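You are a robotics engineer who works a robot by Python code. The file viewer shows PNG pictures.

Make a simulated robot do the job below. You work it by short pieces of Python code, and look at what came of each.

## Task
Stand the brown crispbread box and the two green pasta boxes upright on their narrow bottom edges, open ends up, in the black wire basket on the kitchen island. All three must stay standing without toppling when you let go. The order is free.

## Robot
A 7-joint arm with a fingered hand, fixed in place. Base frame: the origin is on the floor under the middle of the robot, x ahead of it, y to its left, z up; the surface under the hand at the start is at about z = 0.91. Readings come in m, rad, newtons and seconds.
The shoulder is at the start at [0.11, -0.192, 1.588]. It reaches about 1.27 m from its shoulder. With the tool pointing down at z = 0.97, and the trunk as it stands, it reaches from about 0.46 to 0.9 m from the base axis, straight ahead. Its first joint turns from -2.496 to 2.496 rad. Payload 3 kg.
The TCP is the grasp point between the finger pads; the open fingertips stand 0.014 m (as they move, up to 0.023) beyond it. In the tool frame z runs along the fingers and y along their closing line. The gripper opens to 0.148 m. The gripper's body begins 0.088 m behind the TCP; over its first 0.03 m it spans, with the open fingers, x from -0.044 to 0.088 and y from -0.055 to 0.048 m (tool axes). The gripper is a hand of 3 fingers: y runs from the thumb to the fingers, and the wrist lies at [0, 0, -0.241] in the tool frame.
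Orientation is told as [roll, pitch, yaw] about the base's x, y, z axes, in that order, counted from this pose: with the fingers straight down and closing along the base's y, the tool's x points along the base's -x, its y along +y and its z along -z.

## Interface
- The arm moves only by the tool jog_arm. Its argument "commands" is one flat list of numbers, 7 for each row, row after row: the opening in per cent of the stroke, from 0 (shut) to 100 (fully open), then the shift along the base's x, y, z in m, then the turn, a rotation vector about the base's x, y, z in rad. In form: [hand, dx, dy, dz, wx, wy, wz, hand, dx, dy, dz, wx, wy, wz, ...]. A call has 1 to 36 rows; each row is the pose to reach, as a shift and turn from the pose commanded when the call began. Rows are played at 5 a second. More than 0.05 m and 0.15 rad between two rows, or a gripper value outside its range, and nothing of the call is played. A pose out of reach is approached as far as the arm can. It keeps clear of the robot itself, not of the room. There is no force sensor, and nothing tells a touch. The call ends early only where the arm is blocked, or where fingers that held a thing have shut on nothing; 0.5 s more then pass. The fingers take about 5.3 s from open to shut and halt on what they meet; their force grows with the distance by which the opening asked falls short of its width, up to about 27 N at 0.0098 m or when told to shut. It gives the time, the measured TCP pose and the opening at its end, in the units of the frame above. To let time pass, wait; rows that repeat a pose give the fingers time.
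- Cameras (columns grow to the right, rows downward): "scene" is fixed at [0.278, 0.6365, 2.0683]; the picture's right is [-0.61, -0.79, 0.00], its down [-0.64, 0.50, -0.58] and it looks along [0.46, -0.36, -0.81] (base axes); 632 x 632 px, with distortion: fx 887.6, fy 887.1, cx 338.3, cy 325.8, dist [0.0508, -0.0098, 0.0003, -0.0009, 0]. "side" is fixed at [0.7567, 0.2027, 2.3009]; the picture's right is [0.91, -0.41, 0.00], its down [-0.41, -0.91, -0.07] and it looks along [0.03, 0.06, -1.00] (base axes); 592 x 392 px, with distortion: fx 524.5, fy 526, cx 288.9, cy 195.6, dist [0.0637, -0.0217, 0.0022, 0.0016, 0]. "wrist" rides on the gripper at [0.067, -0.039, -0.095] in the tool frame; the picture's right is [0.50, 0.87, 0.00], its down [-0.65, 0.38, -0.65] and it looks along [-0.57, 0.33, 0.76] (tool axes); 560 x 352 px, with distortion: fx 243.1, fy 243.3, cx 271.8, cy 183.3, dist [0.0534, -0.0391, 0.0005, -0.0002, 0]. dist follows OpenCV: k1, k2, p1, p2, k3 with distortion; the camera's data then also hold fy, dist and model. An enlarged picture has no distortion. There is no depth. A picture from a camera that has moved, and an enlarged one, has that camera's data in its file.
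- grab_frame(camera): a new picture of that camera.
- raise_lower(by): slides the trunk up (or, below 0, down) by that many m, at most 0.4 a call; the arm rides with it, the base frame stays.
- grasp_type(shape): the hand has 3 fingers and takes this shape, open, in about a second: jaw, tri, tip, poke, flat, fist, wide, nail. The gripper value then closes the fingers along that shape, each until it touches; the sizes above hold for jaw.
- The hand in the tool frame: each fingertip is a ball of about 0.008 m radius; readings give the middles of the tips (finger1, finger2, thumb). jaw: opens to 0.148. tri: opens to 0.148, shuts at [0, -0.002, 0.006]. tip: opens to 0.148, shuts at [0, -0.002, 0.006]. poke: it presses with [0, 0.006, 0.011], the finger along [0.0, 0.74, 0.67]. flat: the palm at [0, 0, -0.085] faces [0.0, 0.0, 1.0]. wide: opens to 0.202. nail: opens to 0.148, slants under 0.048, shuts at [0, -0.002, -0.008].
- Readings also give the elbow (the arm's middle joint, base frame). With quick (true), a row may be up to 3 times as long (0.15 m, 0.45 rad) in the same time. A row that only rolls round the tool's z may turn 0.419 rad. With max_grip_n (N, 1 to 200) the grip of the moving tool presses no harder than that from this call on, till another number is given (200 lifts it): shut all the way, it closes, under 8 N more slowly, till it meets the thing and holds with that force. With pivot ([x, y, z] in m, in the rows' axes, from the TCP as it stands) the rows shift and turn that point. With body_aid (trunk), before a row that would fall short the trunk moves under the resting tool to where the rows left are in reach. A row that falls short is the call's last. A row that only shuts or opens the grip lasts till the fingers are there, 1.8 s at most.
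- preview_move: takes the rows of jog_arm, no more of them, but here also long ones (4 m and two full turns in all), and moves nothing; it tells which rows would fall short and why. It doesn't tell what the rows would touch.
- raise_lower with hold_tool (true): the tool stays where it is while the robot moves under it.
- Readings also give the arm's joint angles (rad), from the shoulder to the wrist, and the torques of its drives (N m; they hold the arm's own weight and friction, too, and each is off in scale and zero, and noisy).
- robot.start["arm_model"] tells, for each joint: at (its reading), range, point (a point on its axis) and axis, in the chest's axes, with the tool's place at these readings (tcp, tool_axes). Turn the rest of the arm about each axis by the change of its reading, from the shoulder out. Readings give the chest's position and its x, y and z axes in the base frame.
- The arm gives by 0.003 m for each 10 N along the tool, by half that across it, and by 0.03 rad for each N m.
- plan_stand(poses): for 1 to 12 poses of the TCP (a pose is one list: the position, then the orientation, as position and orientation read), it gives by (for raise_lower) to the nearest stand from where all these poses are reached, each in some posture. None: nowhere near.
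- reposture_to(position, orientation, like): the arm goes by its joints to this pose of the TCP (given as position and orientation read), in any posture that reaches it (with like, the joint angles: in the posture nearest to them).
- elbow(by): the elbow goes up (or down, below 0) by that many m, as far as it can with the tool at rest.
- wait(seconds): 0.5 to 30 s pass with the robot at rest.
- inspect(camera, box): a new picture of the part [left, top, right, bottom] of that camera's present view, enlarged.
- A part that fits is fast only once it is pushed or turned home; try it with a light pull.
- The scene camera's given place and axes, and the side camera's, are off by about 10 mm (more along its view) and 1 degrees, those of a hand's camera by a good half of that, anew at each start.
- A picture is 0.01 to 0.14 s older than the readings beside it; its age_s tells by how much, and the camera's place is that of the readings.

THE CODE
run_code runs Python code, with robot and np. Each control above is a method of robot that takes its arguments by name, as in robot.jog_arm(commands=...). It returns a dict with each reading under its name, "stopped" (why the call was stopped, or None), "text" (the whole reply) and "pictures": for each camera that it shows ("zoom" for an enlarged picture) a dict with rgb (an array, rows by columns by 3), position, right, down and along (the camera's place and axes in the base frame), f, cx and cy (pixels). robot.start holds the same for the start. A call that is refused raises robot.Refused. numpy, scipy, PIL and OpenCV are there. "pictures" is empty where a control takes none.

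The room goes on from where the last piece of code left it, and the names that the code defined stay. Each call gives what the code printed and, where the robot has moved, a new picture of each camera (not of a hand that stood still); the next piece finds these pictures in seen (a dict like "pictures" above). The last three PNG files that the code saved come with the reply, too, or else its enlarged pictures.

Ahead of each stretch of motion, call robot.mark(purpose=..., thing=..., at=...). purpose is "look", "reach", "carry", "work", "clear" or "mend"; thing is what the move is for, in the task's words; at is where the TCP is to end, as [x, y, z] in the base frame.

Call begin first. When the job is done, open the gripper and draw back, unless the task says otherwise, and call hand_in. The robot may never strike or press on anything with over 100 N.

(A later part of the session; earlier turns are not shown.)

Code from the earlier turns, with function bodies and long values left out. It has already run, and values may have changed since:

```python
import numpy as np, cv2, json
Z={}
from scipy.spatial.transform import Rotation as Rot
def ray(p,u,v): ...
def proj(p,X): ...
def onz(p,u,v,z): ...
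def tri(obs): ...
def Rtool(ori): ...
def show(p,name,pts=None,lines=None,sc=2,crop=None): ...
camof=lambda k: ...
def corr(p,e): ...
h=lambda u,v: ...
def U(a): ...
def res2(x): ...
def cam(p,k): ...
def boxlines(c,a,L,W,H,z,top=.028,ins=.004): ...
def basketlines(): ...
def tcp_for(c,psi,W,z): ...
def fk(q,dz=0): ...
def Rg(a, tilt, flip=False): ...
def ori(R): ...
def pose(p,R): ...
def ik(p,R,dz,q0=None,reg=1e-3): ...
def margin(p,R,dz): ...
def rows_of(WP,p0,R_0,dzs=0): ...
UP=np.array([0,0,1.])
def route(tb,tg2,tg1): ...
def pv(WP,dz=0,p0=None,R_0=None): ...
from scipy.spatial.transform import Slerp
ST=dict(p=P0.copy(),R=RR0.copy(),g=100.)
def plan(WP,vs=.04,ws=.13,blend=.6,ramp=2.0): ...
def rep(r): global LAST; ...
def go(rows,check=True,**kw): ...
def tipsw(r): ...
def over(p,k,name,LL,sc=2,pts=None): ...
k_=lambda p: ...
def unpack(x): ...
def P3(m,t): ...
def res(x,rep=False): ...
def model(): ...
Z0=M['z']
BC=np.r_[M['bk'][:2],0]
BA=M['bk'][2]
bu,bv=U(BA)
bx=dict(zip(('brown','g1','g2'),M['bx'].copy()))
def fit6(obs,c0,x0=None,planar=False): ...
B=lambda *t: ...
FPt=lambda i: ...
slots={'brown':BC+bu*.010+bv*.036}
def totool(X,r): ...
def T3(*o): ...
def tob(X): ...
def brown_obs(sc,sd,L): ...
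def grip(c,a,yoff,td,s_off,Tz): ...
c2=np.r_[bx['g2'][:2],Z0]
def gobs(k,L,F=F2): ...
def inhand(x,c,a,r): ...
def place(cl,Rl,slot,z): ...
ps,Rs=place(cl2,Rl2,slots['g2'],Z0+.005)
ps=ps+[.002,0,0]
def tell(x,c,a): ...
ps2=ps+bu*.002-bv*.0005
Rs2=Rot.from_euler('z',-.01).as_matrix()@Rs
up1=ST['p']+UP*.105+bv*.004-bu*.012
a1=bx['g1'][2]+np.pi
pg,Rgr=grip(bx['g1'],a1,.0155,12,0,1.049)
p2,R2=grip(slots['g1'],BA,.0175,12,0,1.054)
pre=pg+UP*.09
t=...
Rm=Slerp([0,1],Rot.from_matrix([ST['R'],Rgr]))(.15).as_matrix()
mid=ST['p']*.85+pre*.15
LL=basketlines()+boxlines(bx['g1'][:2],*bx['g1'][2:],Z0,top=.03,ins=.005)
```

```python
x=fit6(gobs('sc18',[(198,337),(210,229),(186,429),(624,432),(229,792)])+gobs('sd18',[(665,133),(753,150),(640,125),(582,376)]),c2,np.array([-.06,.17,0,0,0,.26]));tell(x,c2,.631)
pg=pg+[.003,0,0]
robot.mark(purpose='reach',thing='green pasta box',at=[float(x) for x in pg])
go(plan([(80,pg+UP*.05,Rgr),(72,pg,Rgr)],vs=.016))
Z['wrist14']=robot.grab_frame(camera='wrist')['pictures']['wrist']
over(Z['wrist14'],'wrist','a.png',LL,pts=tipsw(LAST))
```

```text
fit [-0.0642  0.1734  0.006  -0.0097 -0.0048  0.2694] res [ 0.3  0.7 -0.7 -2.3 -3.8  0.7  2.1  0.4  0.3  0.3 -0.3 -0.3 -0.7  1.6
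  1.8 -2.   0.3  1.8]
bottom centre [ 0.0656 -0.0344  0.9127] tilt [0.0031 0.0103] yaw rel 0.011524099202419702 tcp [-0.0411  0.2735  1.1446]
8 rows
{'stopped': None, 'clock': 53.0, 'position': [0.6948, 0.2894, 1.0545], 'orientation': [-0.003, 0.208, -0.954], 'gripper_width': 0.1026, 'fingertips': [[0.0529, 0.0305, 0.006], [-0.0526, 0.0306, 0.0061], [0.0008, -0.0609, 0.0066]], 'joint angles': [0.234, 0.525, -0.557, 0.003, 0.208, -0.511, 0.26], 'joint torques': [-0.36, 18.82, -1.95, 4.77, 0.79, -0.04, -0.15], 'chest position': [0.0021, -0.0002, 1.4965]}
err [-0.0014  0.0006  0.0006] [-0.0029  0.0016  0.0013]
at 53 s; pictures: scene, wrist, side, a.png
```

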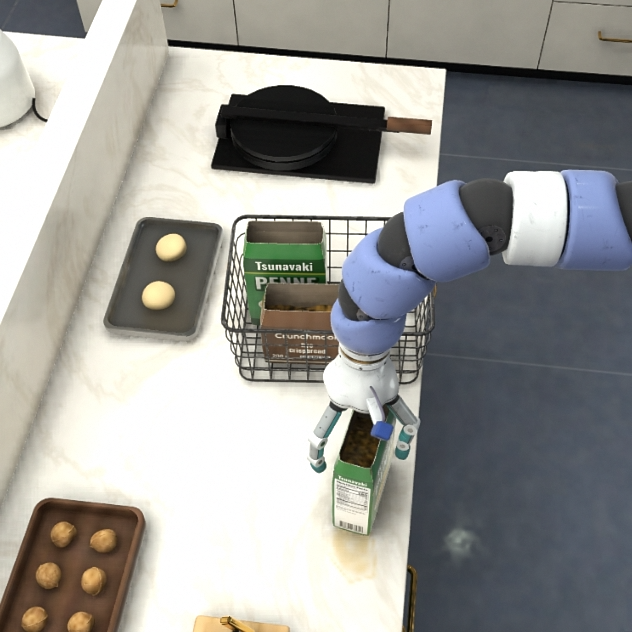

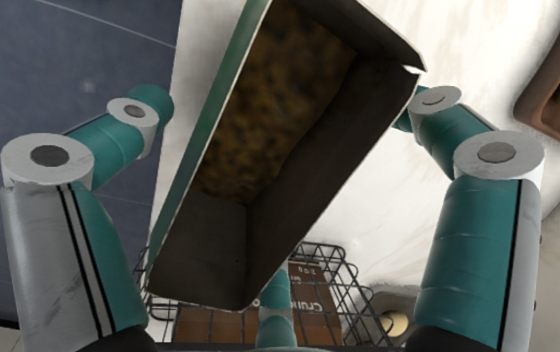

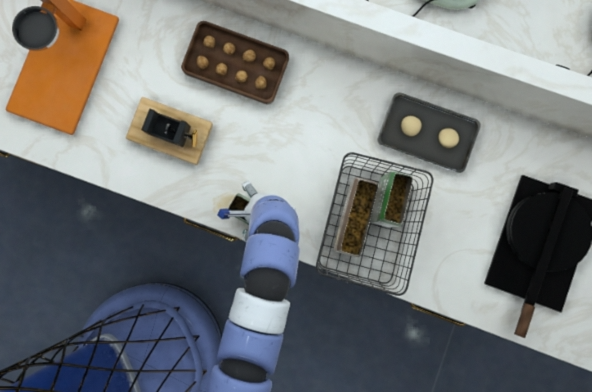

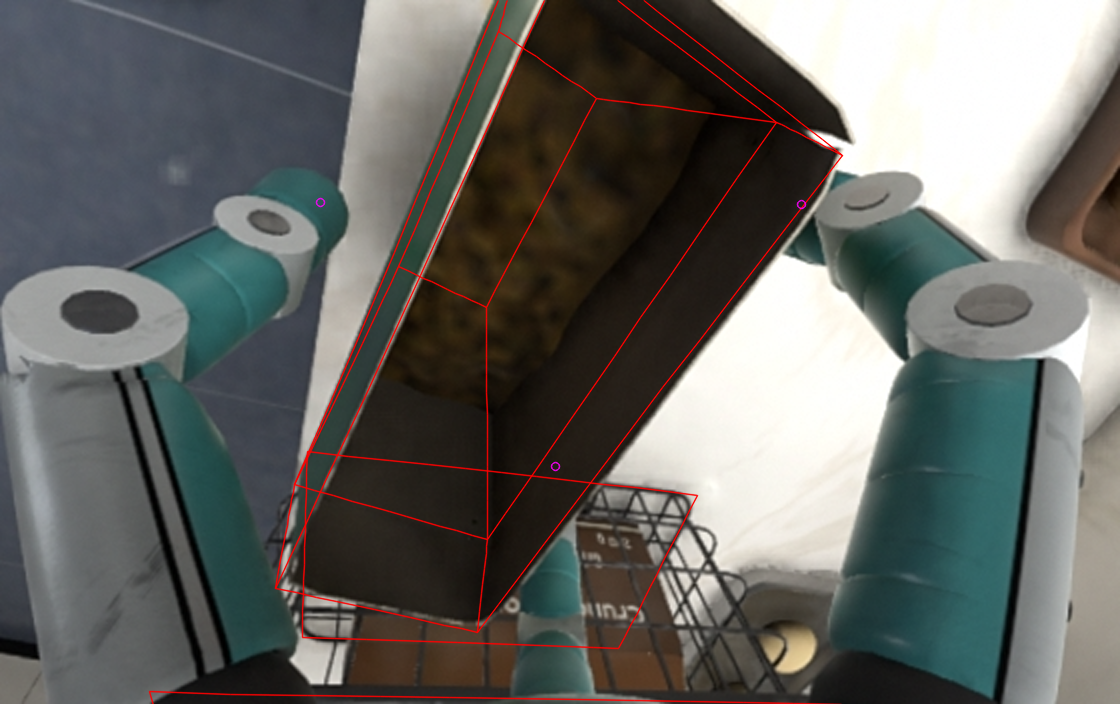

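```python
go([(0,ST['p'],ST['R'])],check=False,max_grip_n=20)
G_1=dict(LAST);pick=ST['p'].copy()
ft=np.array(LAST['fingertips']);w=ft[:2,1].mean()-ft[2,1]-.016;print('width',w)
assert .044<w<.058
robot.mark(purpose='carry',thing='green pasta box',at=[float(x) for x in p2])
go(plan([(0,pick+UP*.05,ST['R'])],vs=.02))
Z['wrist15']=robot.grab_frame(camera='wrist')['pictures']['wrist']
Z['sc19']=robot.inspect(camera='scene',box=[280,370,450,540])['pictures']['zoom']
show(Z['wrist15'],'a.png');show(Z['sc19'],'b.png')
```

```text
1 rows
{'stopped': None, 'clock': 57.0, 'position': [0.6943, 0.289, 1.0539], 'orientation': [-0.002, 0.208, -0.954], 'gripper_width': 0.0599, 'fingertips': [[0.0158, 0.0127, 0.0022], [-0.0102, 0.0143, 0.0021], [0.0004, -0.051, 0.0061]], 'joint angles': [0.234, 0.525, -0.557, 0.003, 0.206, -0.511, 0.262], 'joint torques': [-1.6, 17.35, -4.07, 5.02, 1.24, -0.94, -0.16], 'chest position': [0.0024, -0.0002, 1.4965]}
err [-0.0019  0.0002  0.    ] [-0.0023  0.0008  0.0011]
width 0.0485
5 rows
{'stopped': None, 'clock': 58.7, 'position': [0.6939, 0.288, 1.1039], 'orientation': [0.001, 0.206, -0.954], 'gripper_width': 0.0604, 'fingertips': [[0.0167, 0.0112, 0.003], [-0.0101, 0.0115, 0.0024], [-0.0004, -0.0546, 0.0061]], 'joint angles': [0.262, 0.541, -0.574, 0.026, 0.244, -0.546, 0.291], 'joint torques': [-0.47, 18.49, -0.5, 17.37, 0.97, -0.25, -0.2], 'chest position': [0.0026, -0.0, 1.4965]}
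err [-0.0023 -0.0008  0.    ] [-0.0022 -0.0028  0.0004]
at 59 s; pictures: scene, wrist, side, a.png, b.png
```

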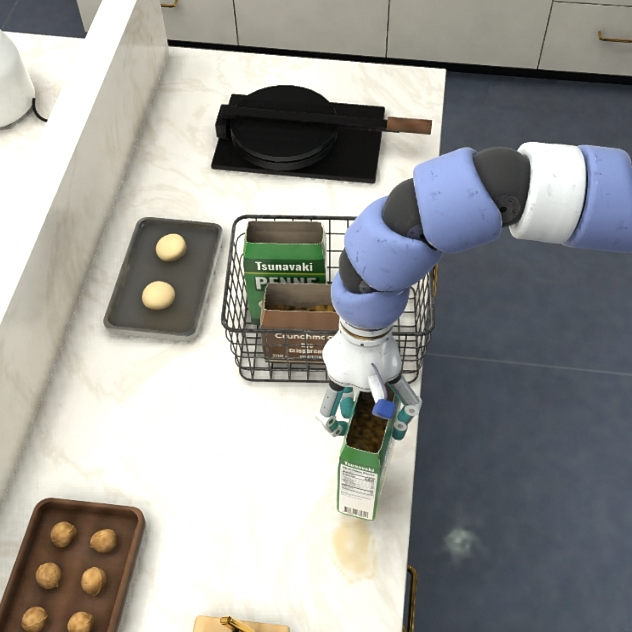

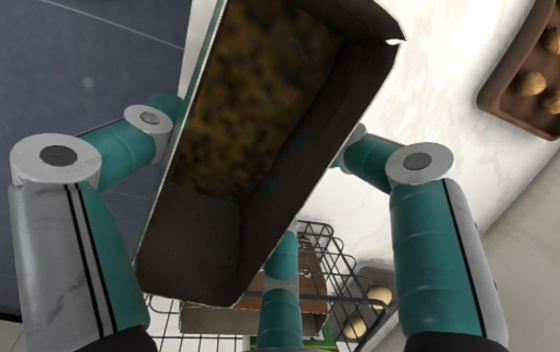

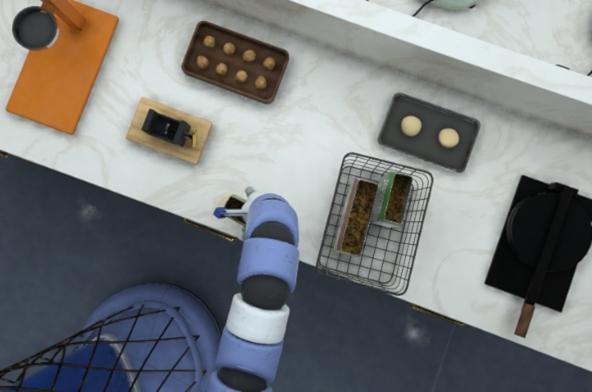

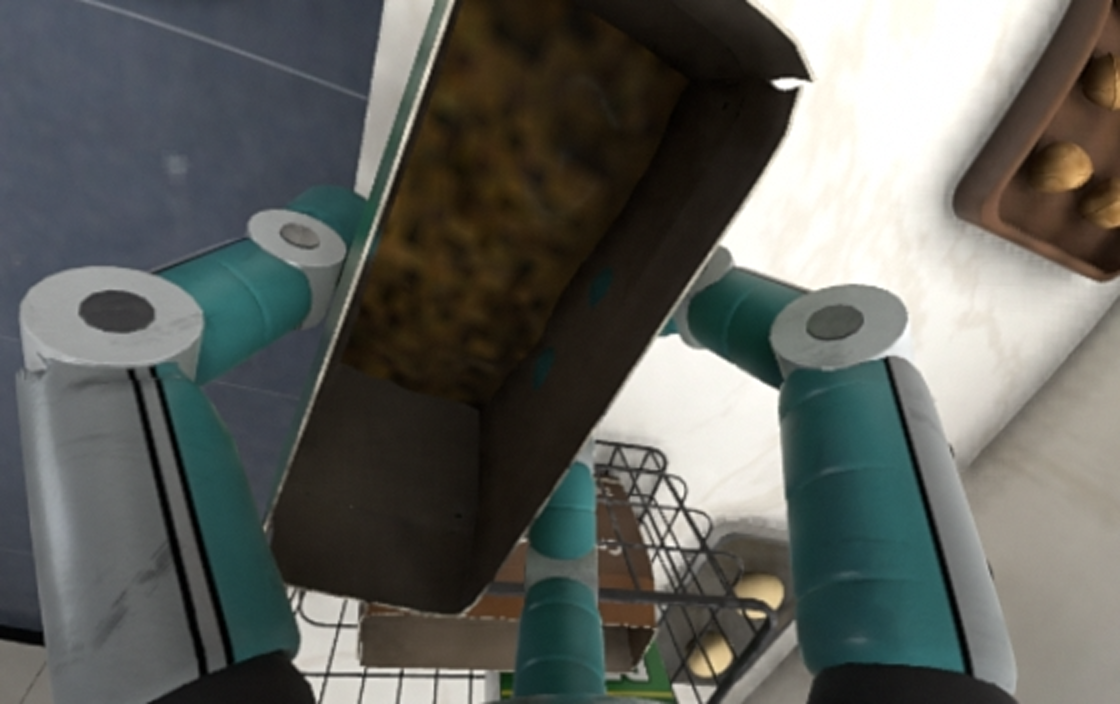

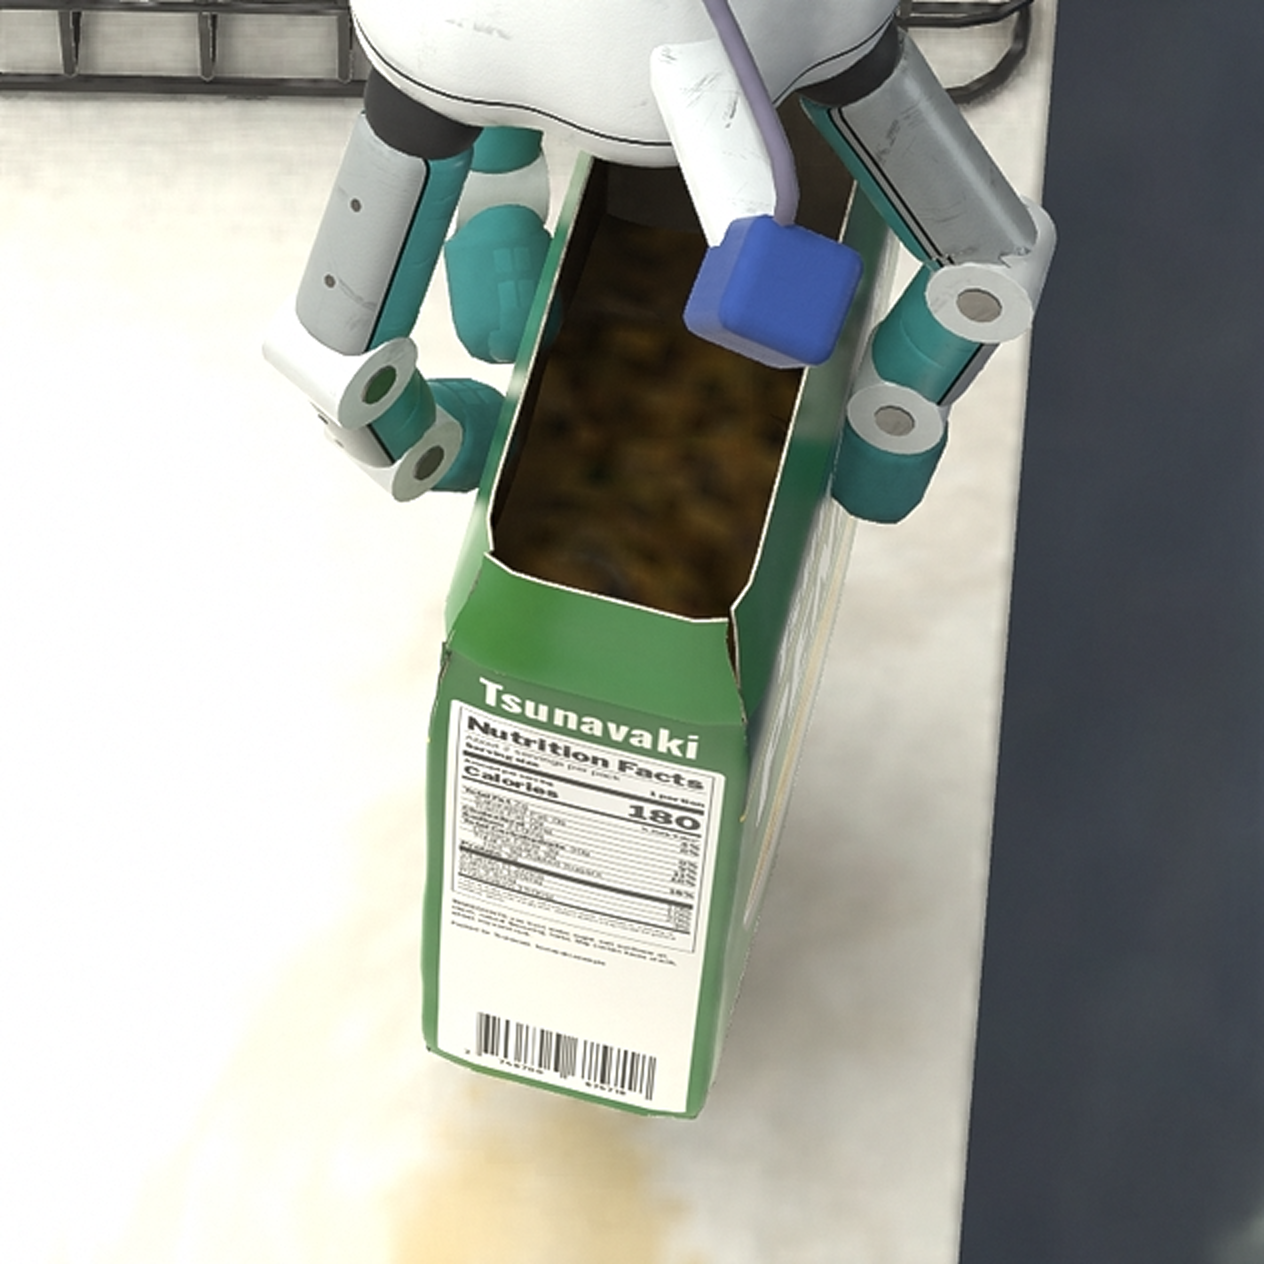

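```python
c1=np.r_[bx['g1'][:2],Z0]
p8=T3(('wrist14',h(477,624)),('sc2',(262,88)),('sd2',(413,234)))
F1=[FPt(2),FPt(3),B(1,-1,1,1),B(1,-1,-1,1),B(1,-1,1,0),B(1,-1,-1,0),p8,FPt(4),B(1,1,-1,1),B(1,1,-1,0)]
x=fit6(gobs('sc19',[(487,554),(729,619),(443,648),(747,722),(425,1048),(698,1118)],F1)+gobs('wrist15',[(812,81),None,None,None,None,None,(463,612)],F1),c1,np.array([0,0,.05,0,0,0]))
cl1,Rl1=inhand(x,c1,a1,LAST)
slots['g1']=BC-bu*.064-bv*.0335
ps,Rs=place(cl1,Rl1,slots['g1'],Z0+.005);ps=ps+[.002,.001,0];print(cl1,tob(ps),ori(Rs))
robot.mark(purpose='carry',thing='green pasta box',at=[float(x) for x in ps])
Rm=Slerp([0,1],Rot.from_matrix([ST['R'],Rs]))(.3).as_matrix()
rows=plan([(0,pick+UP*.187,Rm),(0,ps+UP*.183+bv*.06-bu*.008,Rs),(0,ps+UP*.178-bu*.007,Rs),(0,ps+UP*.156-bu*.004,Rs)],vs=.028,ws=.1,blend=.6)
go(rows)
Z['wrist16']=robot.grab_frame(camera='wrist')['pictures']['wrist']
Z['sc20']=robot.inspect(camera='scene',box=[270,110,460,300])['pictures']['zoom']
Z['sd20']=robot.inspect(camera='side',box=[315,200,465,300])['pictures']['zoom']
over(Z['wrist16'],'wrist','a.png',basketlines());show(Z['sc20'],'b.png');show(Z['sd20'],'c.png')
```

```text
[0.7248 0.2503 1.1002] [0.0003, 0.0005, 0.0003]
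fit [-0.001  -0.0036  0.0503 -0.0128 -0.0323  0.0302] res [-1.6 -0.9  0.4 -1.5 -4.7  0.7  0.5  3.1 -1.2 -0.3  1.3  0.8 -2.7 -0.9
 -0.   4.5]
[-0.0304 -0.0186  0.1437] [-0.0665 -0.0556  1.0581] [-0.019   0.2348 -2.2866]
20 rows
{'stopped': None, 'clock': 63.7, 'position': [0.9242, 0.0565, 1.2154], 'orientation': [-0.018, 0.232, -2.285], 'gripper_width': 0.0604, 'fingertips': [[0.0167, 0.0112, 0.003], [-0.0101, 0.0115, 0.0024], [-0.0004, -0.0546, 0.0061]], 'joint angles': [0.372, 0.576, -0.407, 0.052, 0.222, -0.559, 1.208], 'joint torques': [-1.24, 34.85, 1.37, 15.32, 0.96, 2.58, -0.2], 'chest position': [0.0042, -0.0015, 1.498]}
err [-0.0021 -0.002   0.0013] [-0.0027  0.0011  0.0014]
at 64 s; pictures: scene, wrist, side, a.png, b.png, c.png
```

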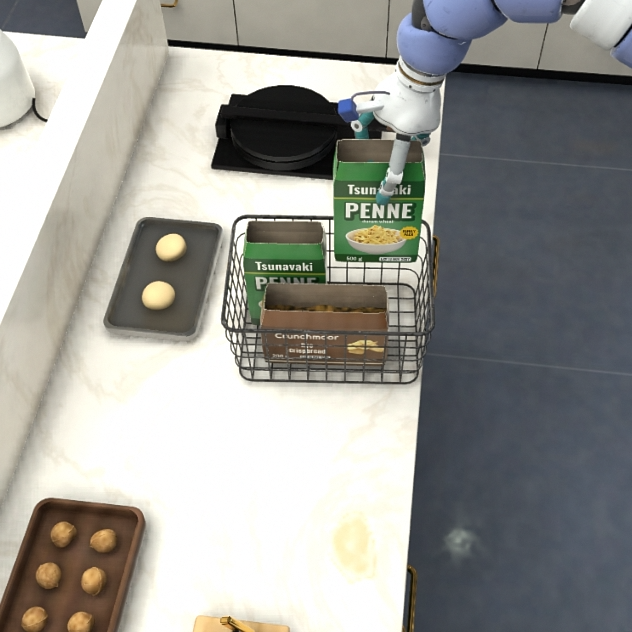

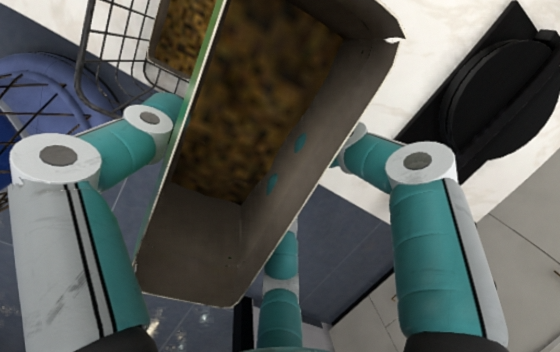

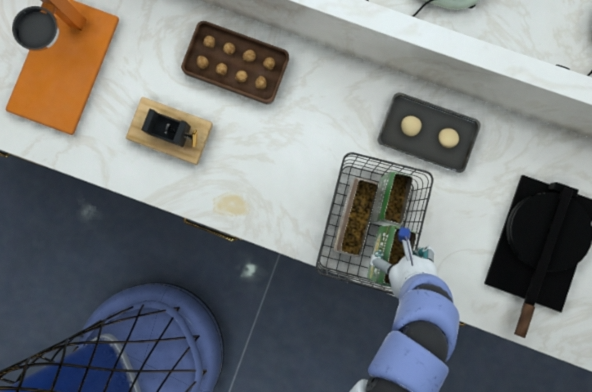

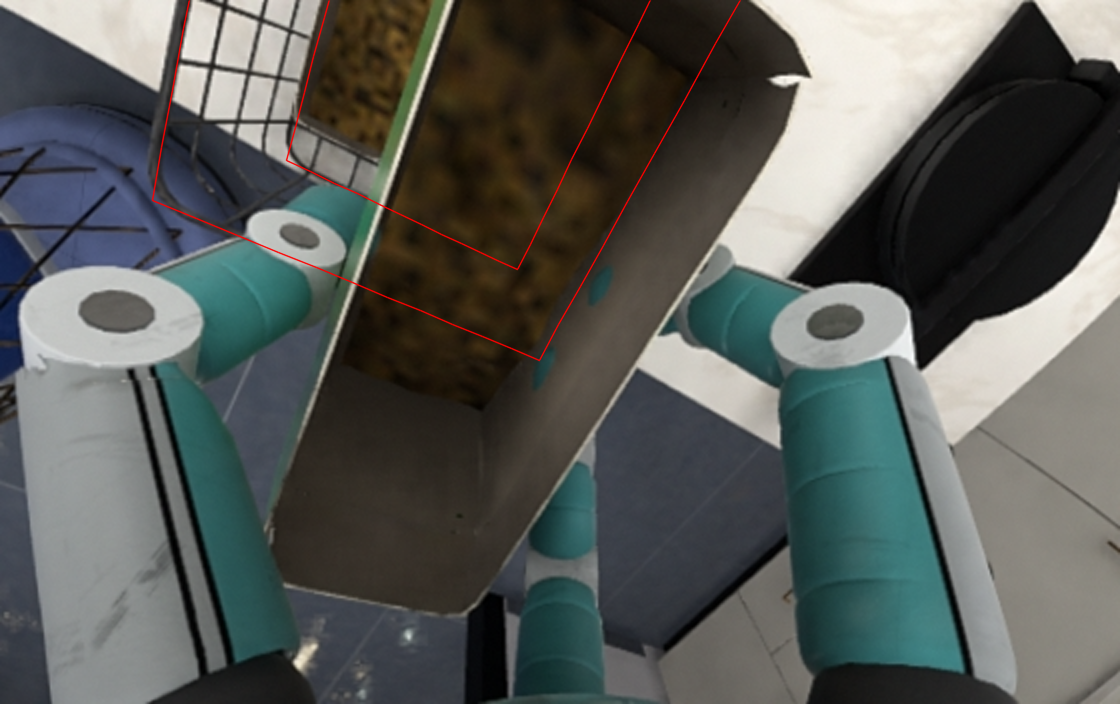

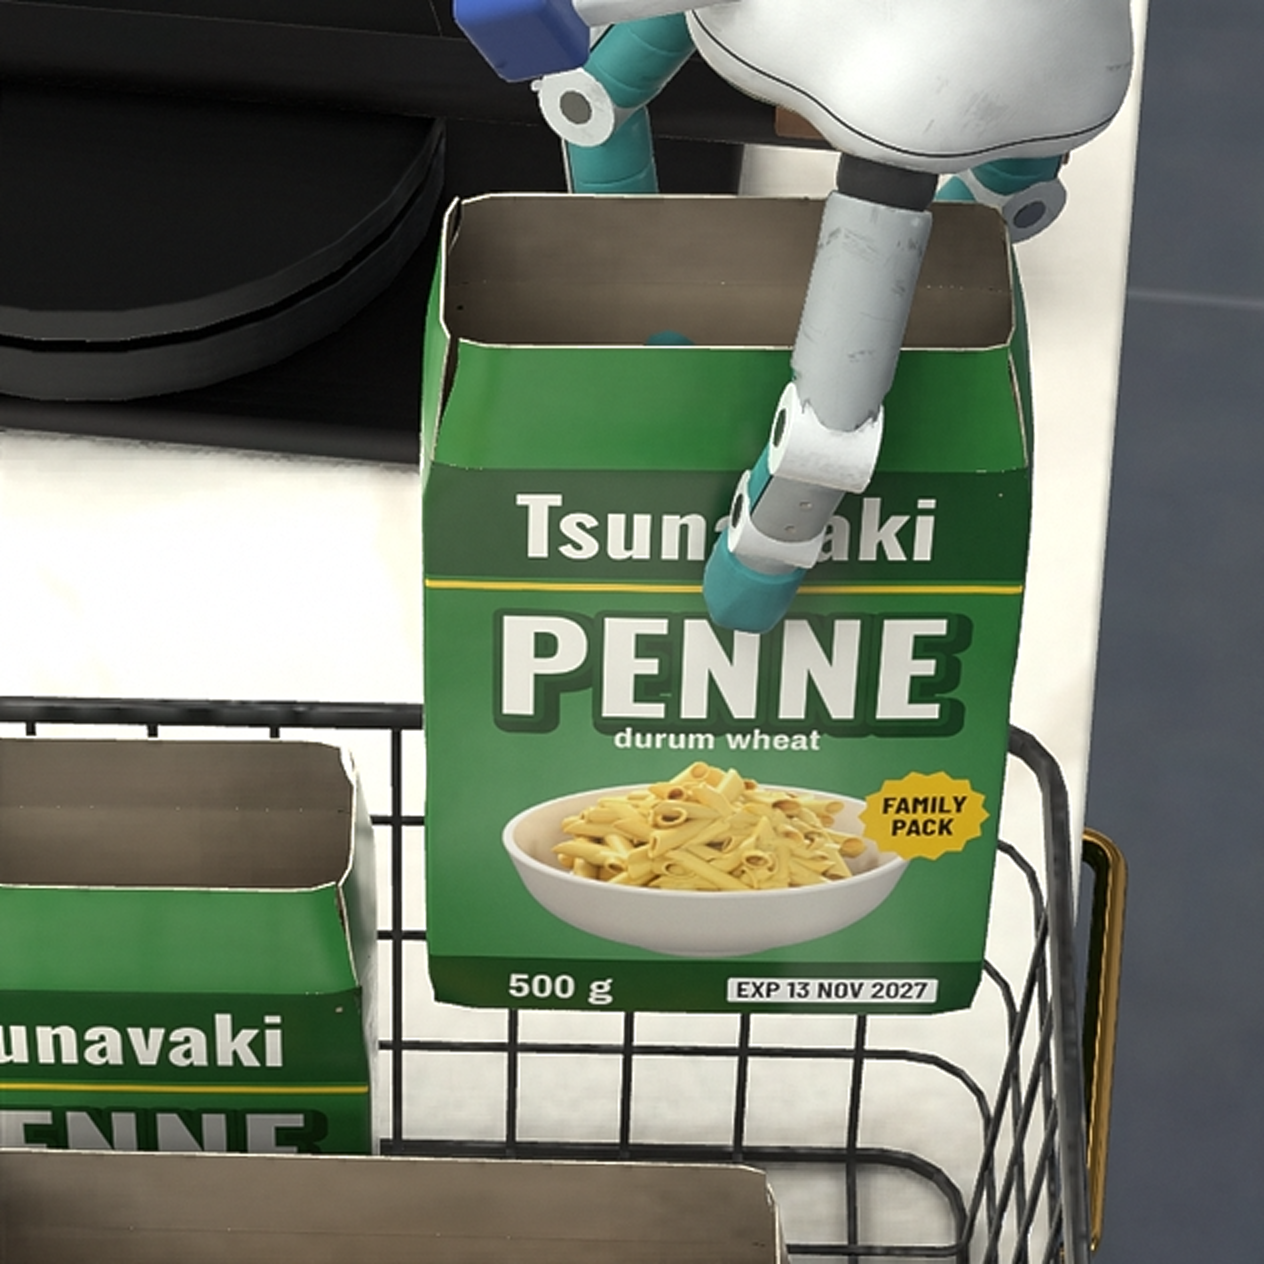

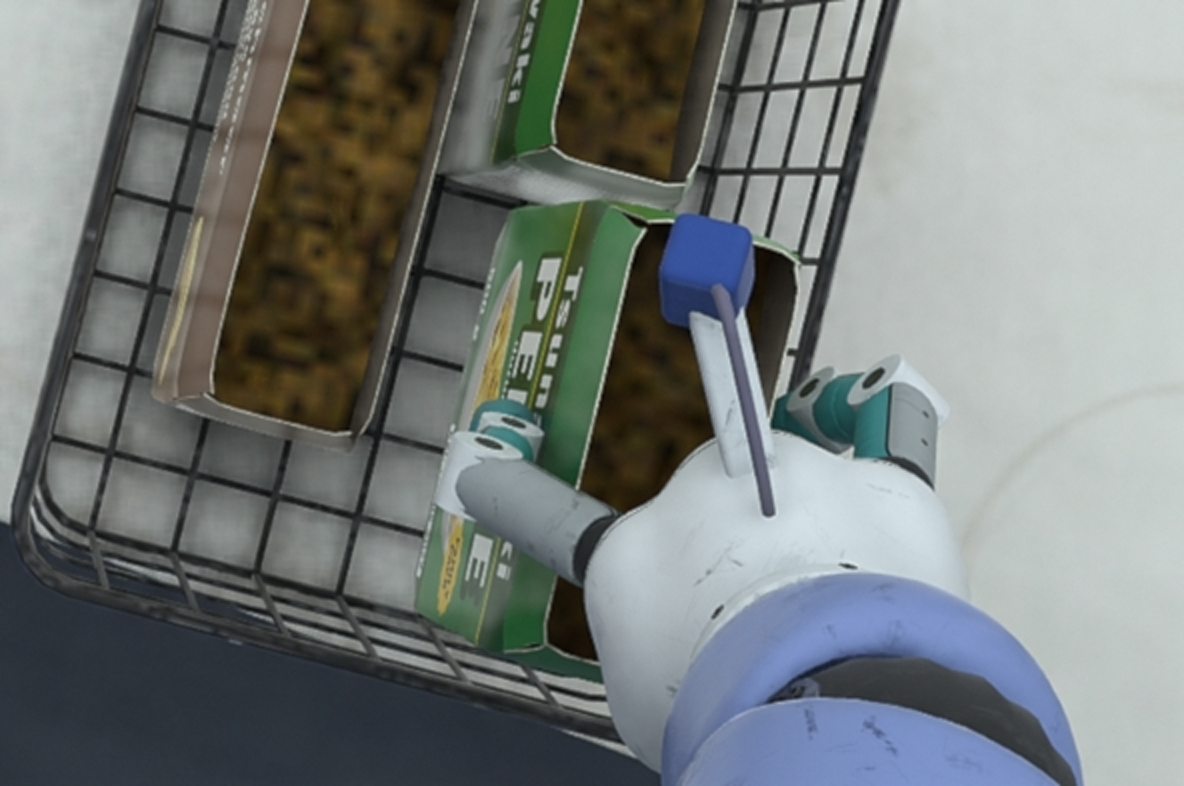

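```python
x=fit6(gobs('sc20',[(456,198),(449,335),None,(431,465),None,(436,1001),(1003,208),(1011,342),(1027,467),(973,1008)],F1)+gobs('sd20',[(801,264),(645,225),None,(610,207),None,(511,210),None,(545,644),(503,651),(416,610)],F1)+gobs('wrist16',[(811,77),None,None,None,None,None,(464,614)],F1),c1,np.array([.23,-.2,.16,0,0,-1.3]))
tell(x,c1,a1)
xb=fit6(gobs('sc20',[None,None,(431,465),(1027,467),(436,1001),(973,1008)])+gobs('sd20',[None,None,(610,207),(503,651),(511,210),(416,610)]),c2,np.array([-.15,.07,.16,0,0,.26]));tell(xb,c2,.631)
cl1,Rl1=inhand(x,c1,a1,LAST)
slots['g1']=BC-bu*.0635-bv*.0325
ps,Rs=place(cl1,Rl1,slots['g1'],Z0+.0055);print(tob(ps),ori(Rs))
```

```text
fit [ 0.2348 -0.2079  0.1611 -0.0054 -0.0059 -1.2914] res [ 0.   0.1 -0.8  0.1 -1.1  0.7 -1.   1.2 -5.1 -5.9 -1.6  2.7  2.3  2.
  0.5  0.  -1.7  1.4 -0.4 -0.8 -2.  -0.6  0.1  3.2 -1.2  1.4 -2.4  2.7
  0.7 -1.9  6.2  3.1  8.9  1.3]
bottom centre [-0.0667 -0.0377  1.0678] tilt [0.0049 0.0057] yaw rel 0.006627547683830337 tcp [-0.0734 -0.0553  1.2154]
fit [-0.1451  0.0685  0.1608 -0.0063  0.0049  0.2632] res [-2.5 -0.7  1.3  0.2 -1.1  1.4  0.8 -0.1  0.  -1.1 -0.6  2.4  0.4  3.2
  0.7 -1.6]
bottom centre [-0.0668 -0.0377  1.0675] tilt [0.0078 0.0012] yaw rel 0.005312864427291508 tcp [-0.0734 -0.0553  1.2154]
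[-0.071  -0.0509  1.0597] [-0.024   0.2367 -2.293 ]
at 64 s; pictures: none, as the robot has not moved
```

```python
ps2=ps+[.0021,.0018,0];ps2[2]=1.0563
Rs2=Rot.from_rotvec([.002,0,0]).as_matrix()@Rs
robot.mark(purpose='carry',thing='green pasta box',at=[float(x) for x in ps2])
go(plan([(0,ps2+UP*.08-bu*.001-bv*.001,Rs2),(0,ps2,Rs2)],vs=.016,ramp=3))
print(tob(LAST['position']))
Z['sc21']=robot.inspect(camera='scene',box=[240,150,450,360])['pictures']['zoom']
Z['sd21']=robot.inspect(camera='side',box=[315,200,465,300])['pictures']['zoom']
```

```text
13 rows
{'stopped': None, 'clock': 66.8, 'position': [0.9207, 0.0612, 1.0592], 'orientation': [-0.026, 0.238, -2.289], 'gripper_width': 0.0608, 'fingertips': [[0.0169, 0.0094, 0.0032], [-0.0094, 0.0117, 0.0041], [-0.0004, -0.0546, 0.0061]], 'joint angles': [0.36, 0.532, -0.412, -0.009, 0.134, -0.447, 1.161], 'joint torques': [-1.14, 27.38, -1.0, 7.24, 0.65, 0.74, -0.13], 'chest position': [0.0038, -0.0014, 1.4981]}
err [-0.0037 -0.0017  0.0029] [0.0003 0.0006 0.0045]
[-0.0719 -0.0496  1.0592]
at 67 s; pictures: scene, wrist, side, 244_zoom.png, 245_zoom.png
```

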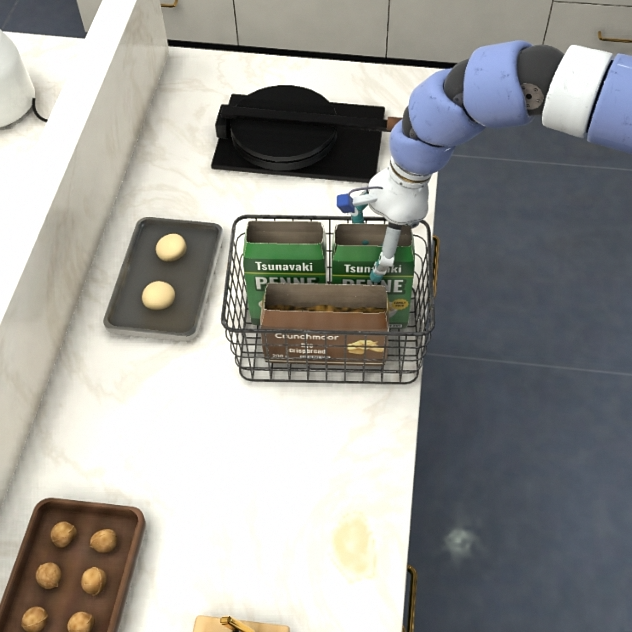

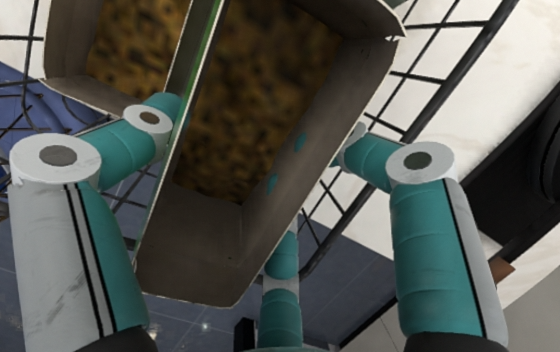

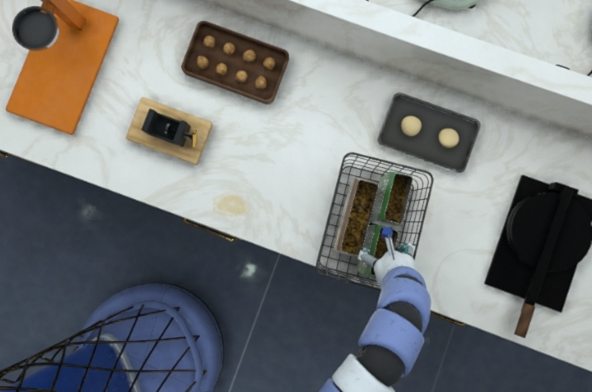

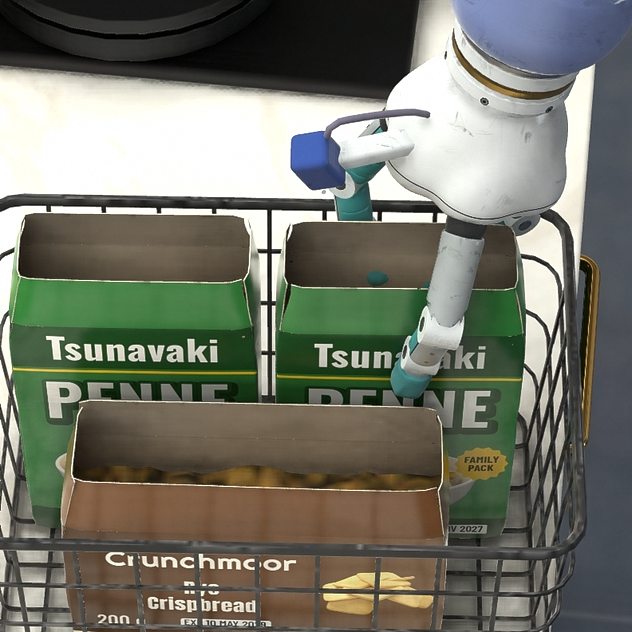

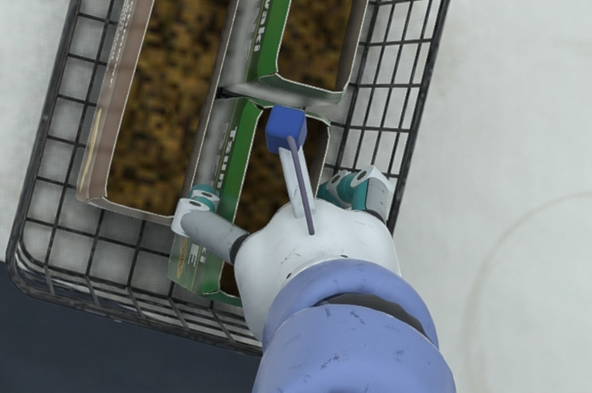

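```python
p=ST['p'].copy();end=p+UP*.17+np.array([-.07,-.09,0])
robot.mark(purpose='clear',thing='green pasta box',at=[float(x) for x in end])
r0=[(68,p,ST['R'])];ST['g']=68
go(r0+plan([(69,p+UP*.025+bv*.004,ST['R']),(80,p+UP*.105+bv*.004,ST['R']),(100,end,ST['R'])],vs=.022))
Z['sc22']=robot.inspect(camera='scene',box=[210,180,450,400])['pictures']['zoom']
Z['sd22']=robot.inspect(camera='side',box=[270,148,495,298])['pictures']['zoom']
show(Z['sc22'],'b.png');show(Z['sd22'],'c.png')
```

```text
14 rows
{'stopped': None, 'clock': 71.3, 'position': [0.852, -0.0272, 1.2286], 'orientation': [-0.031, 0.238, -2.296], 'gripper_width': 0.1477, 'fingertips': [[0.0709, 0.0411, 0.0055], [-0.0712, 0.0412, 0.0058], [0.0005, -0.0817, 0.007]], 'joint angles': [0.744, 0.456, -0.635, 0.192, -0.101, -0.686, 1.164], 'joint torques': [-0.43, 15.4, -5.68, 3.1, 0.71, 0.49, -0.24], 'chest position': [0.0036, -0.0032, 1.4999]}
err [-0.0024 -0.0001  0.0023] [ 0.0035  0.0042 -0.0013]
at 71 s; pictures: scene, wrist, side, b.png, c.png
```

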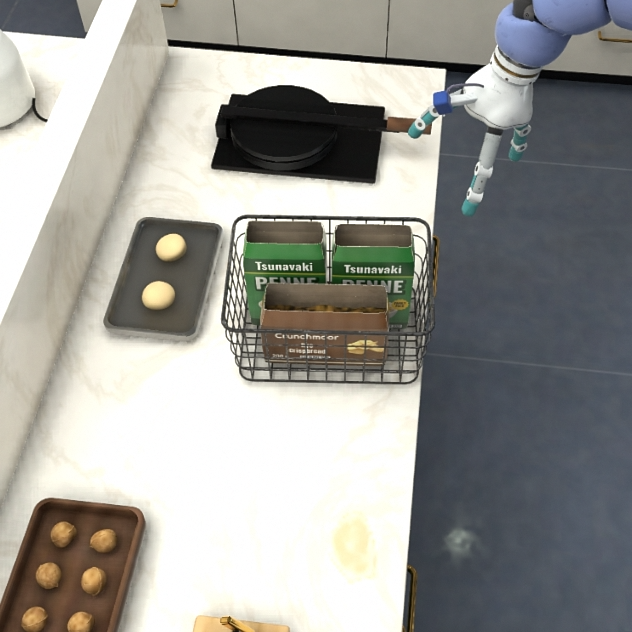

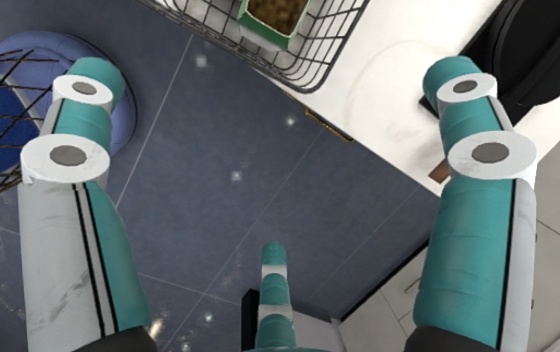

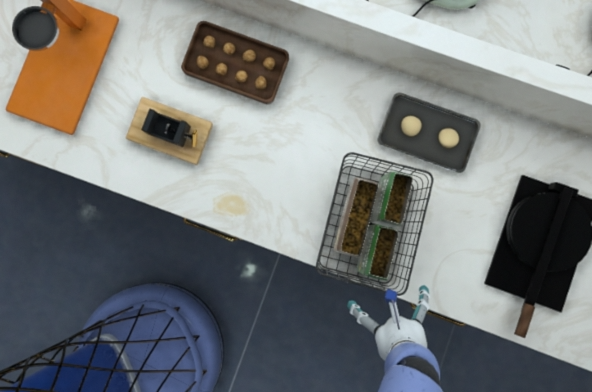

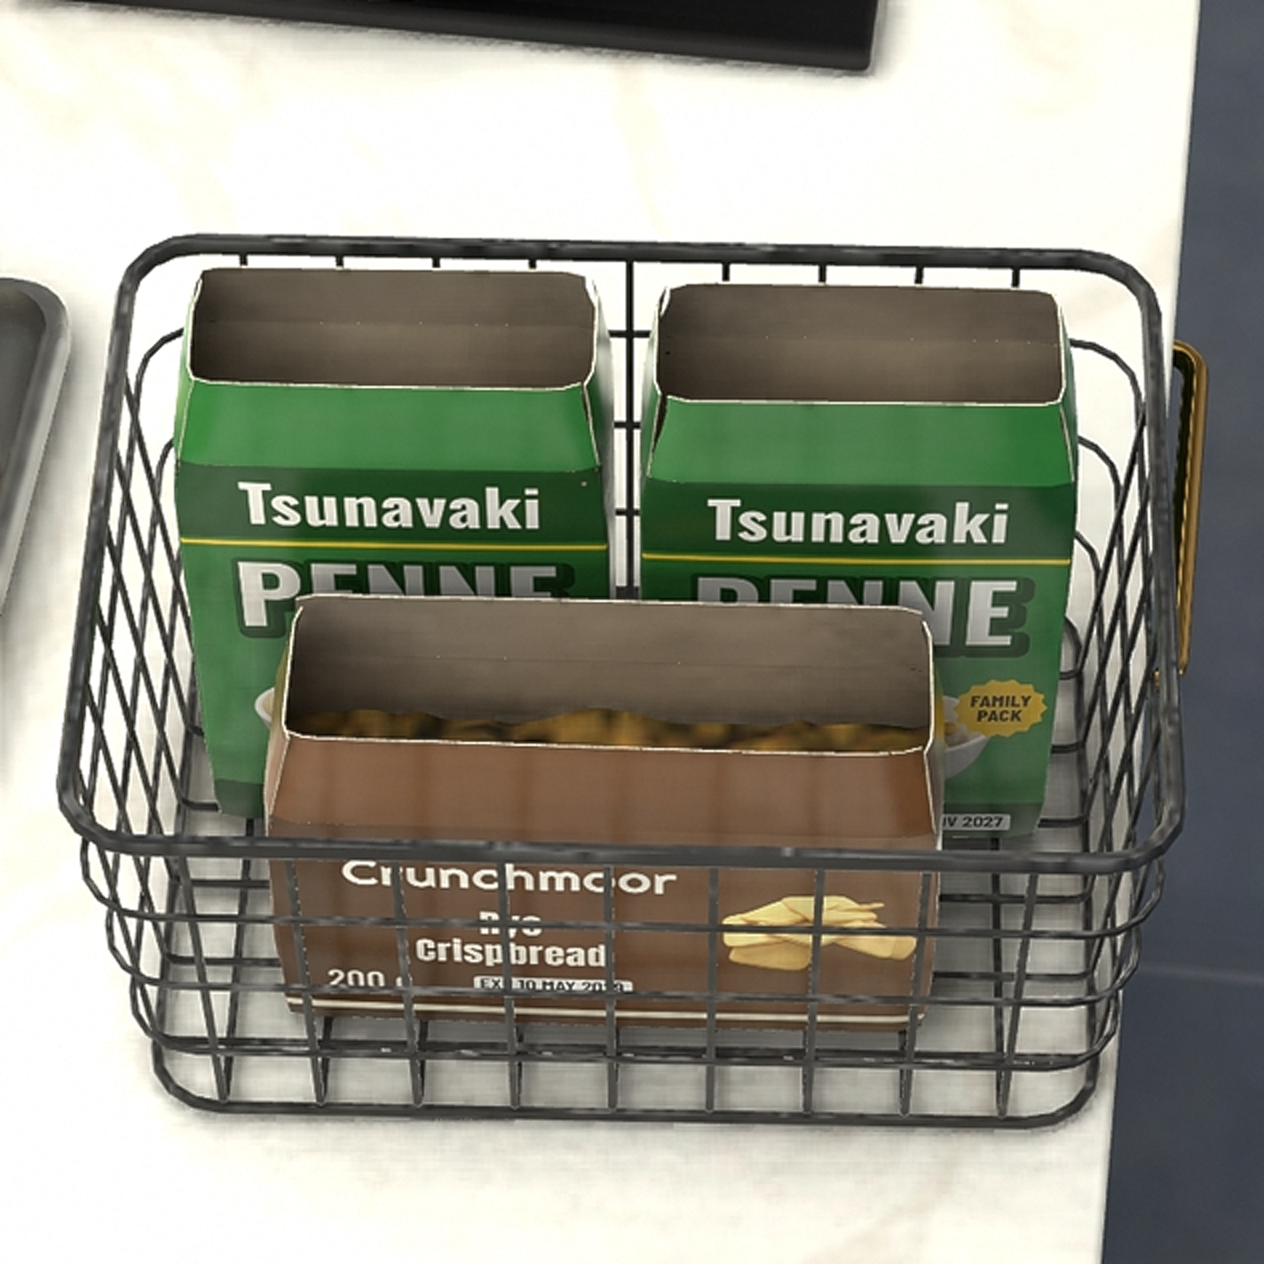

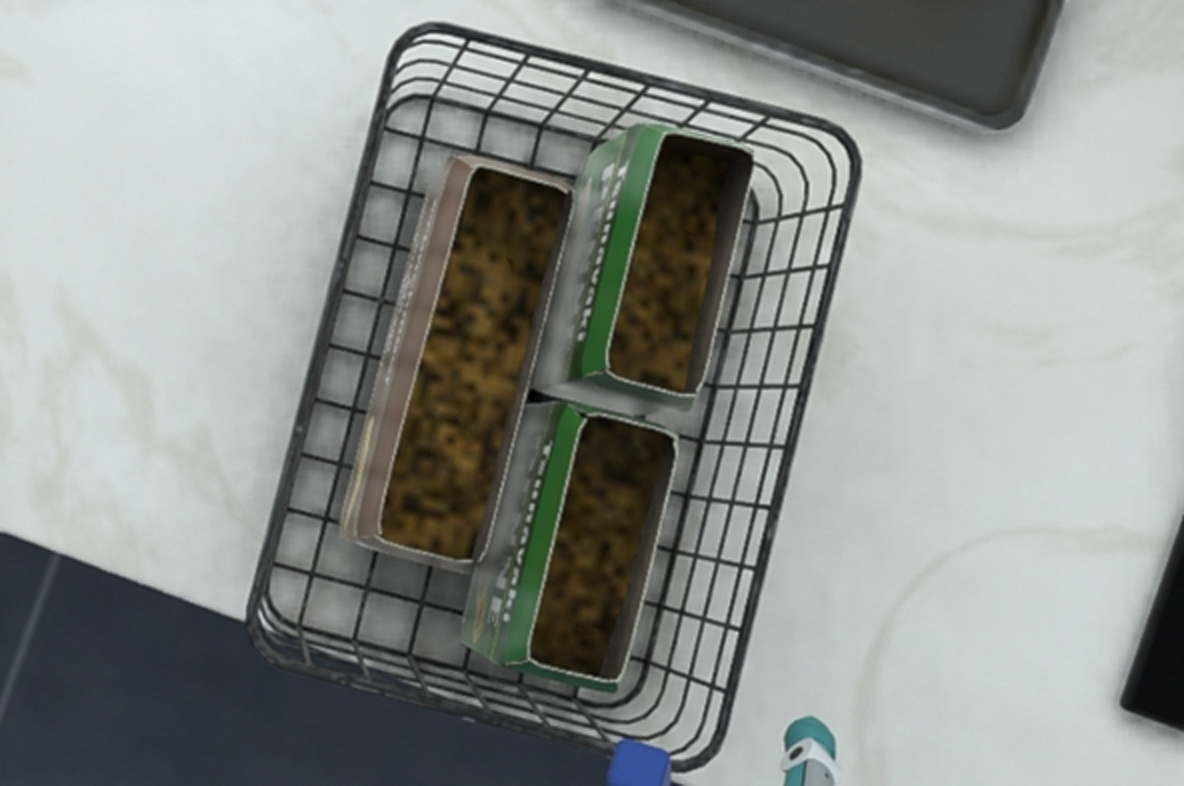

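Request:
hand_in()

```text
Handed in.
```

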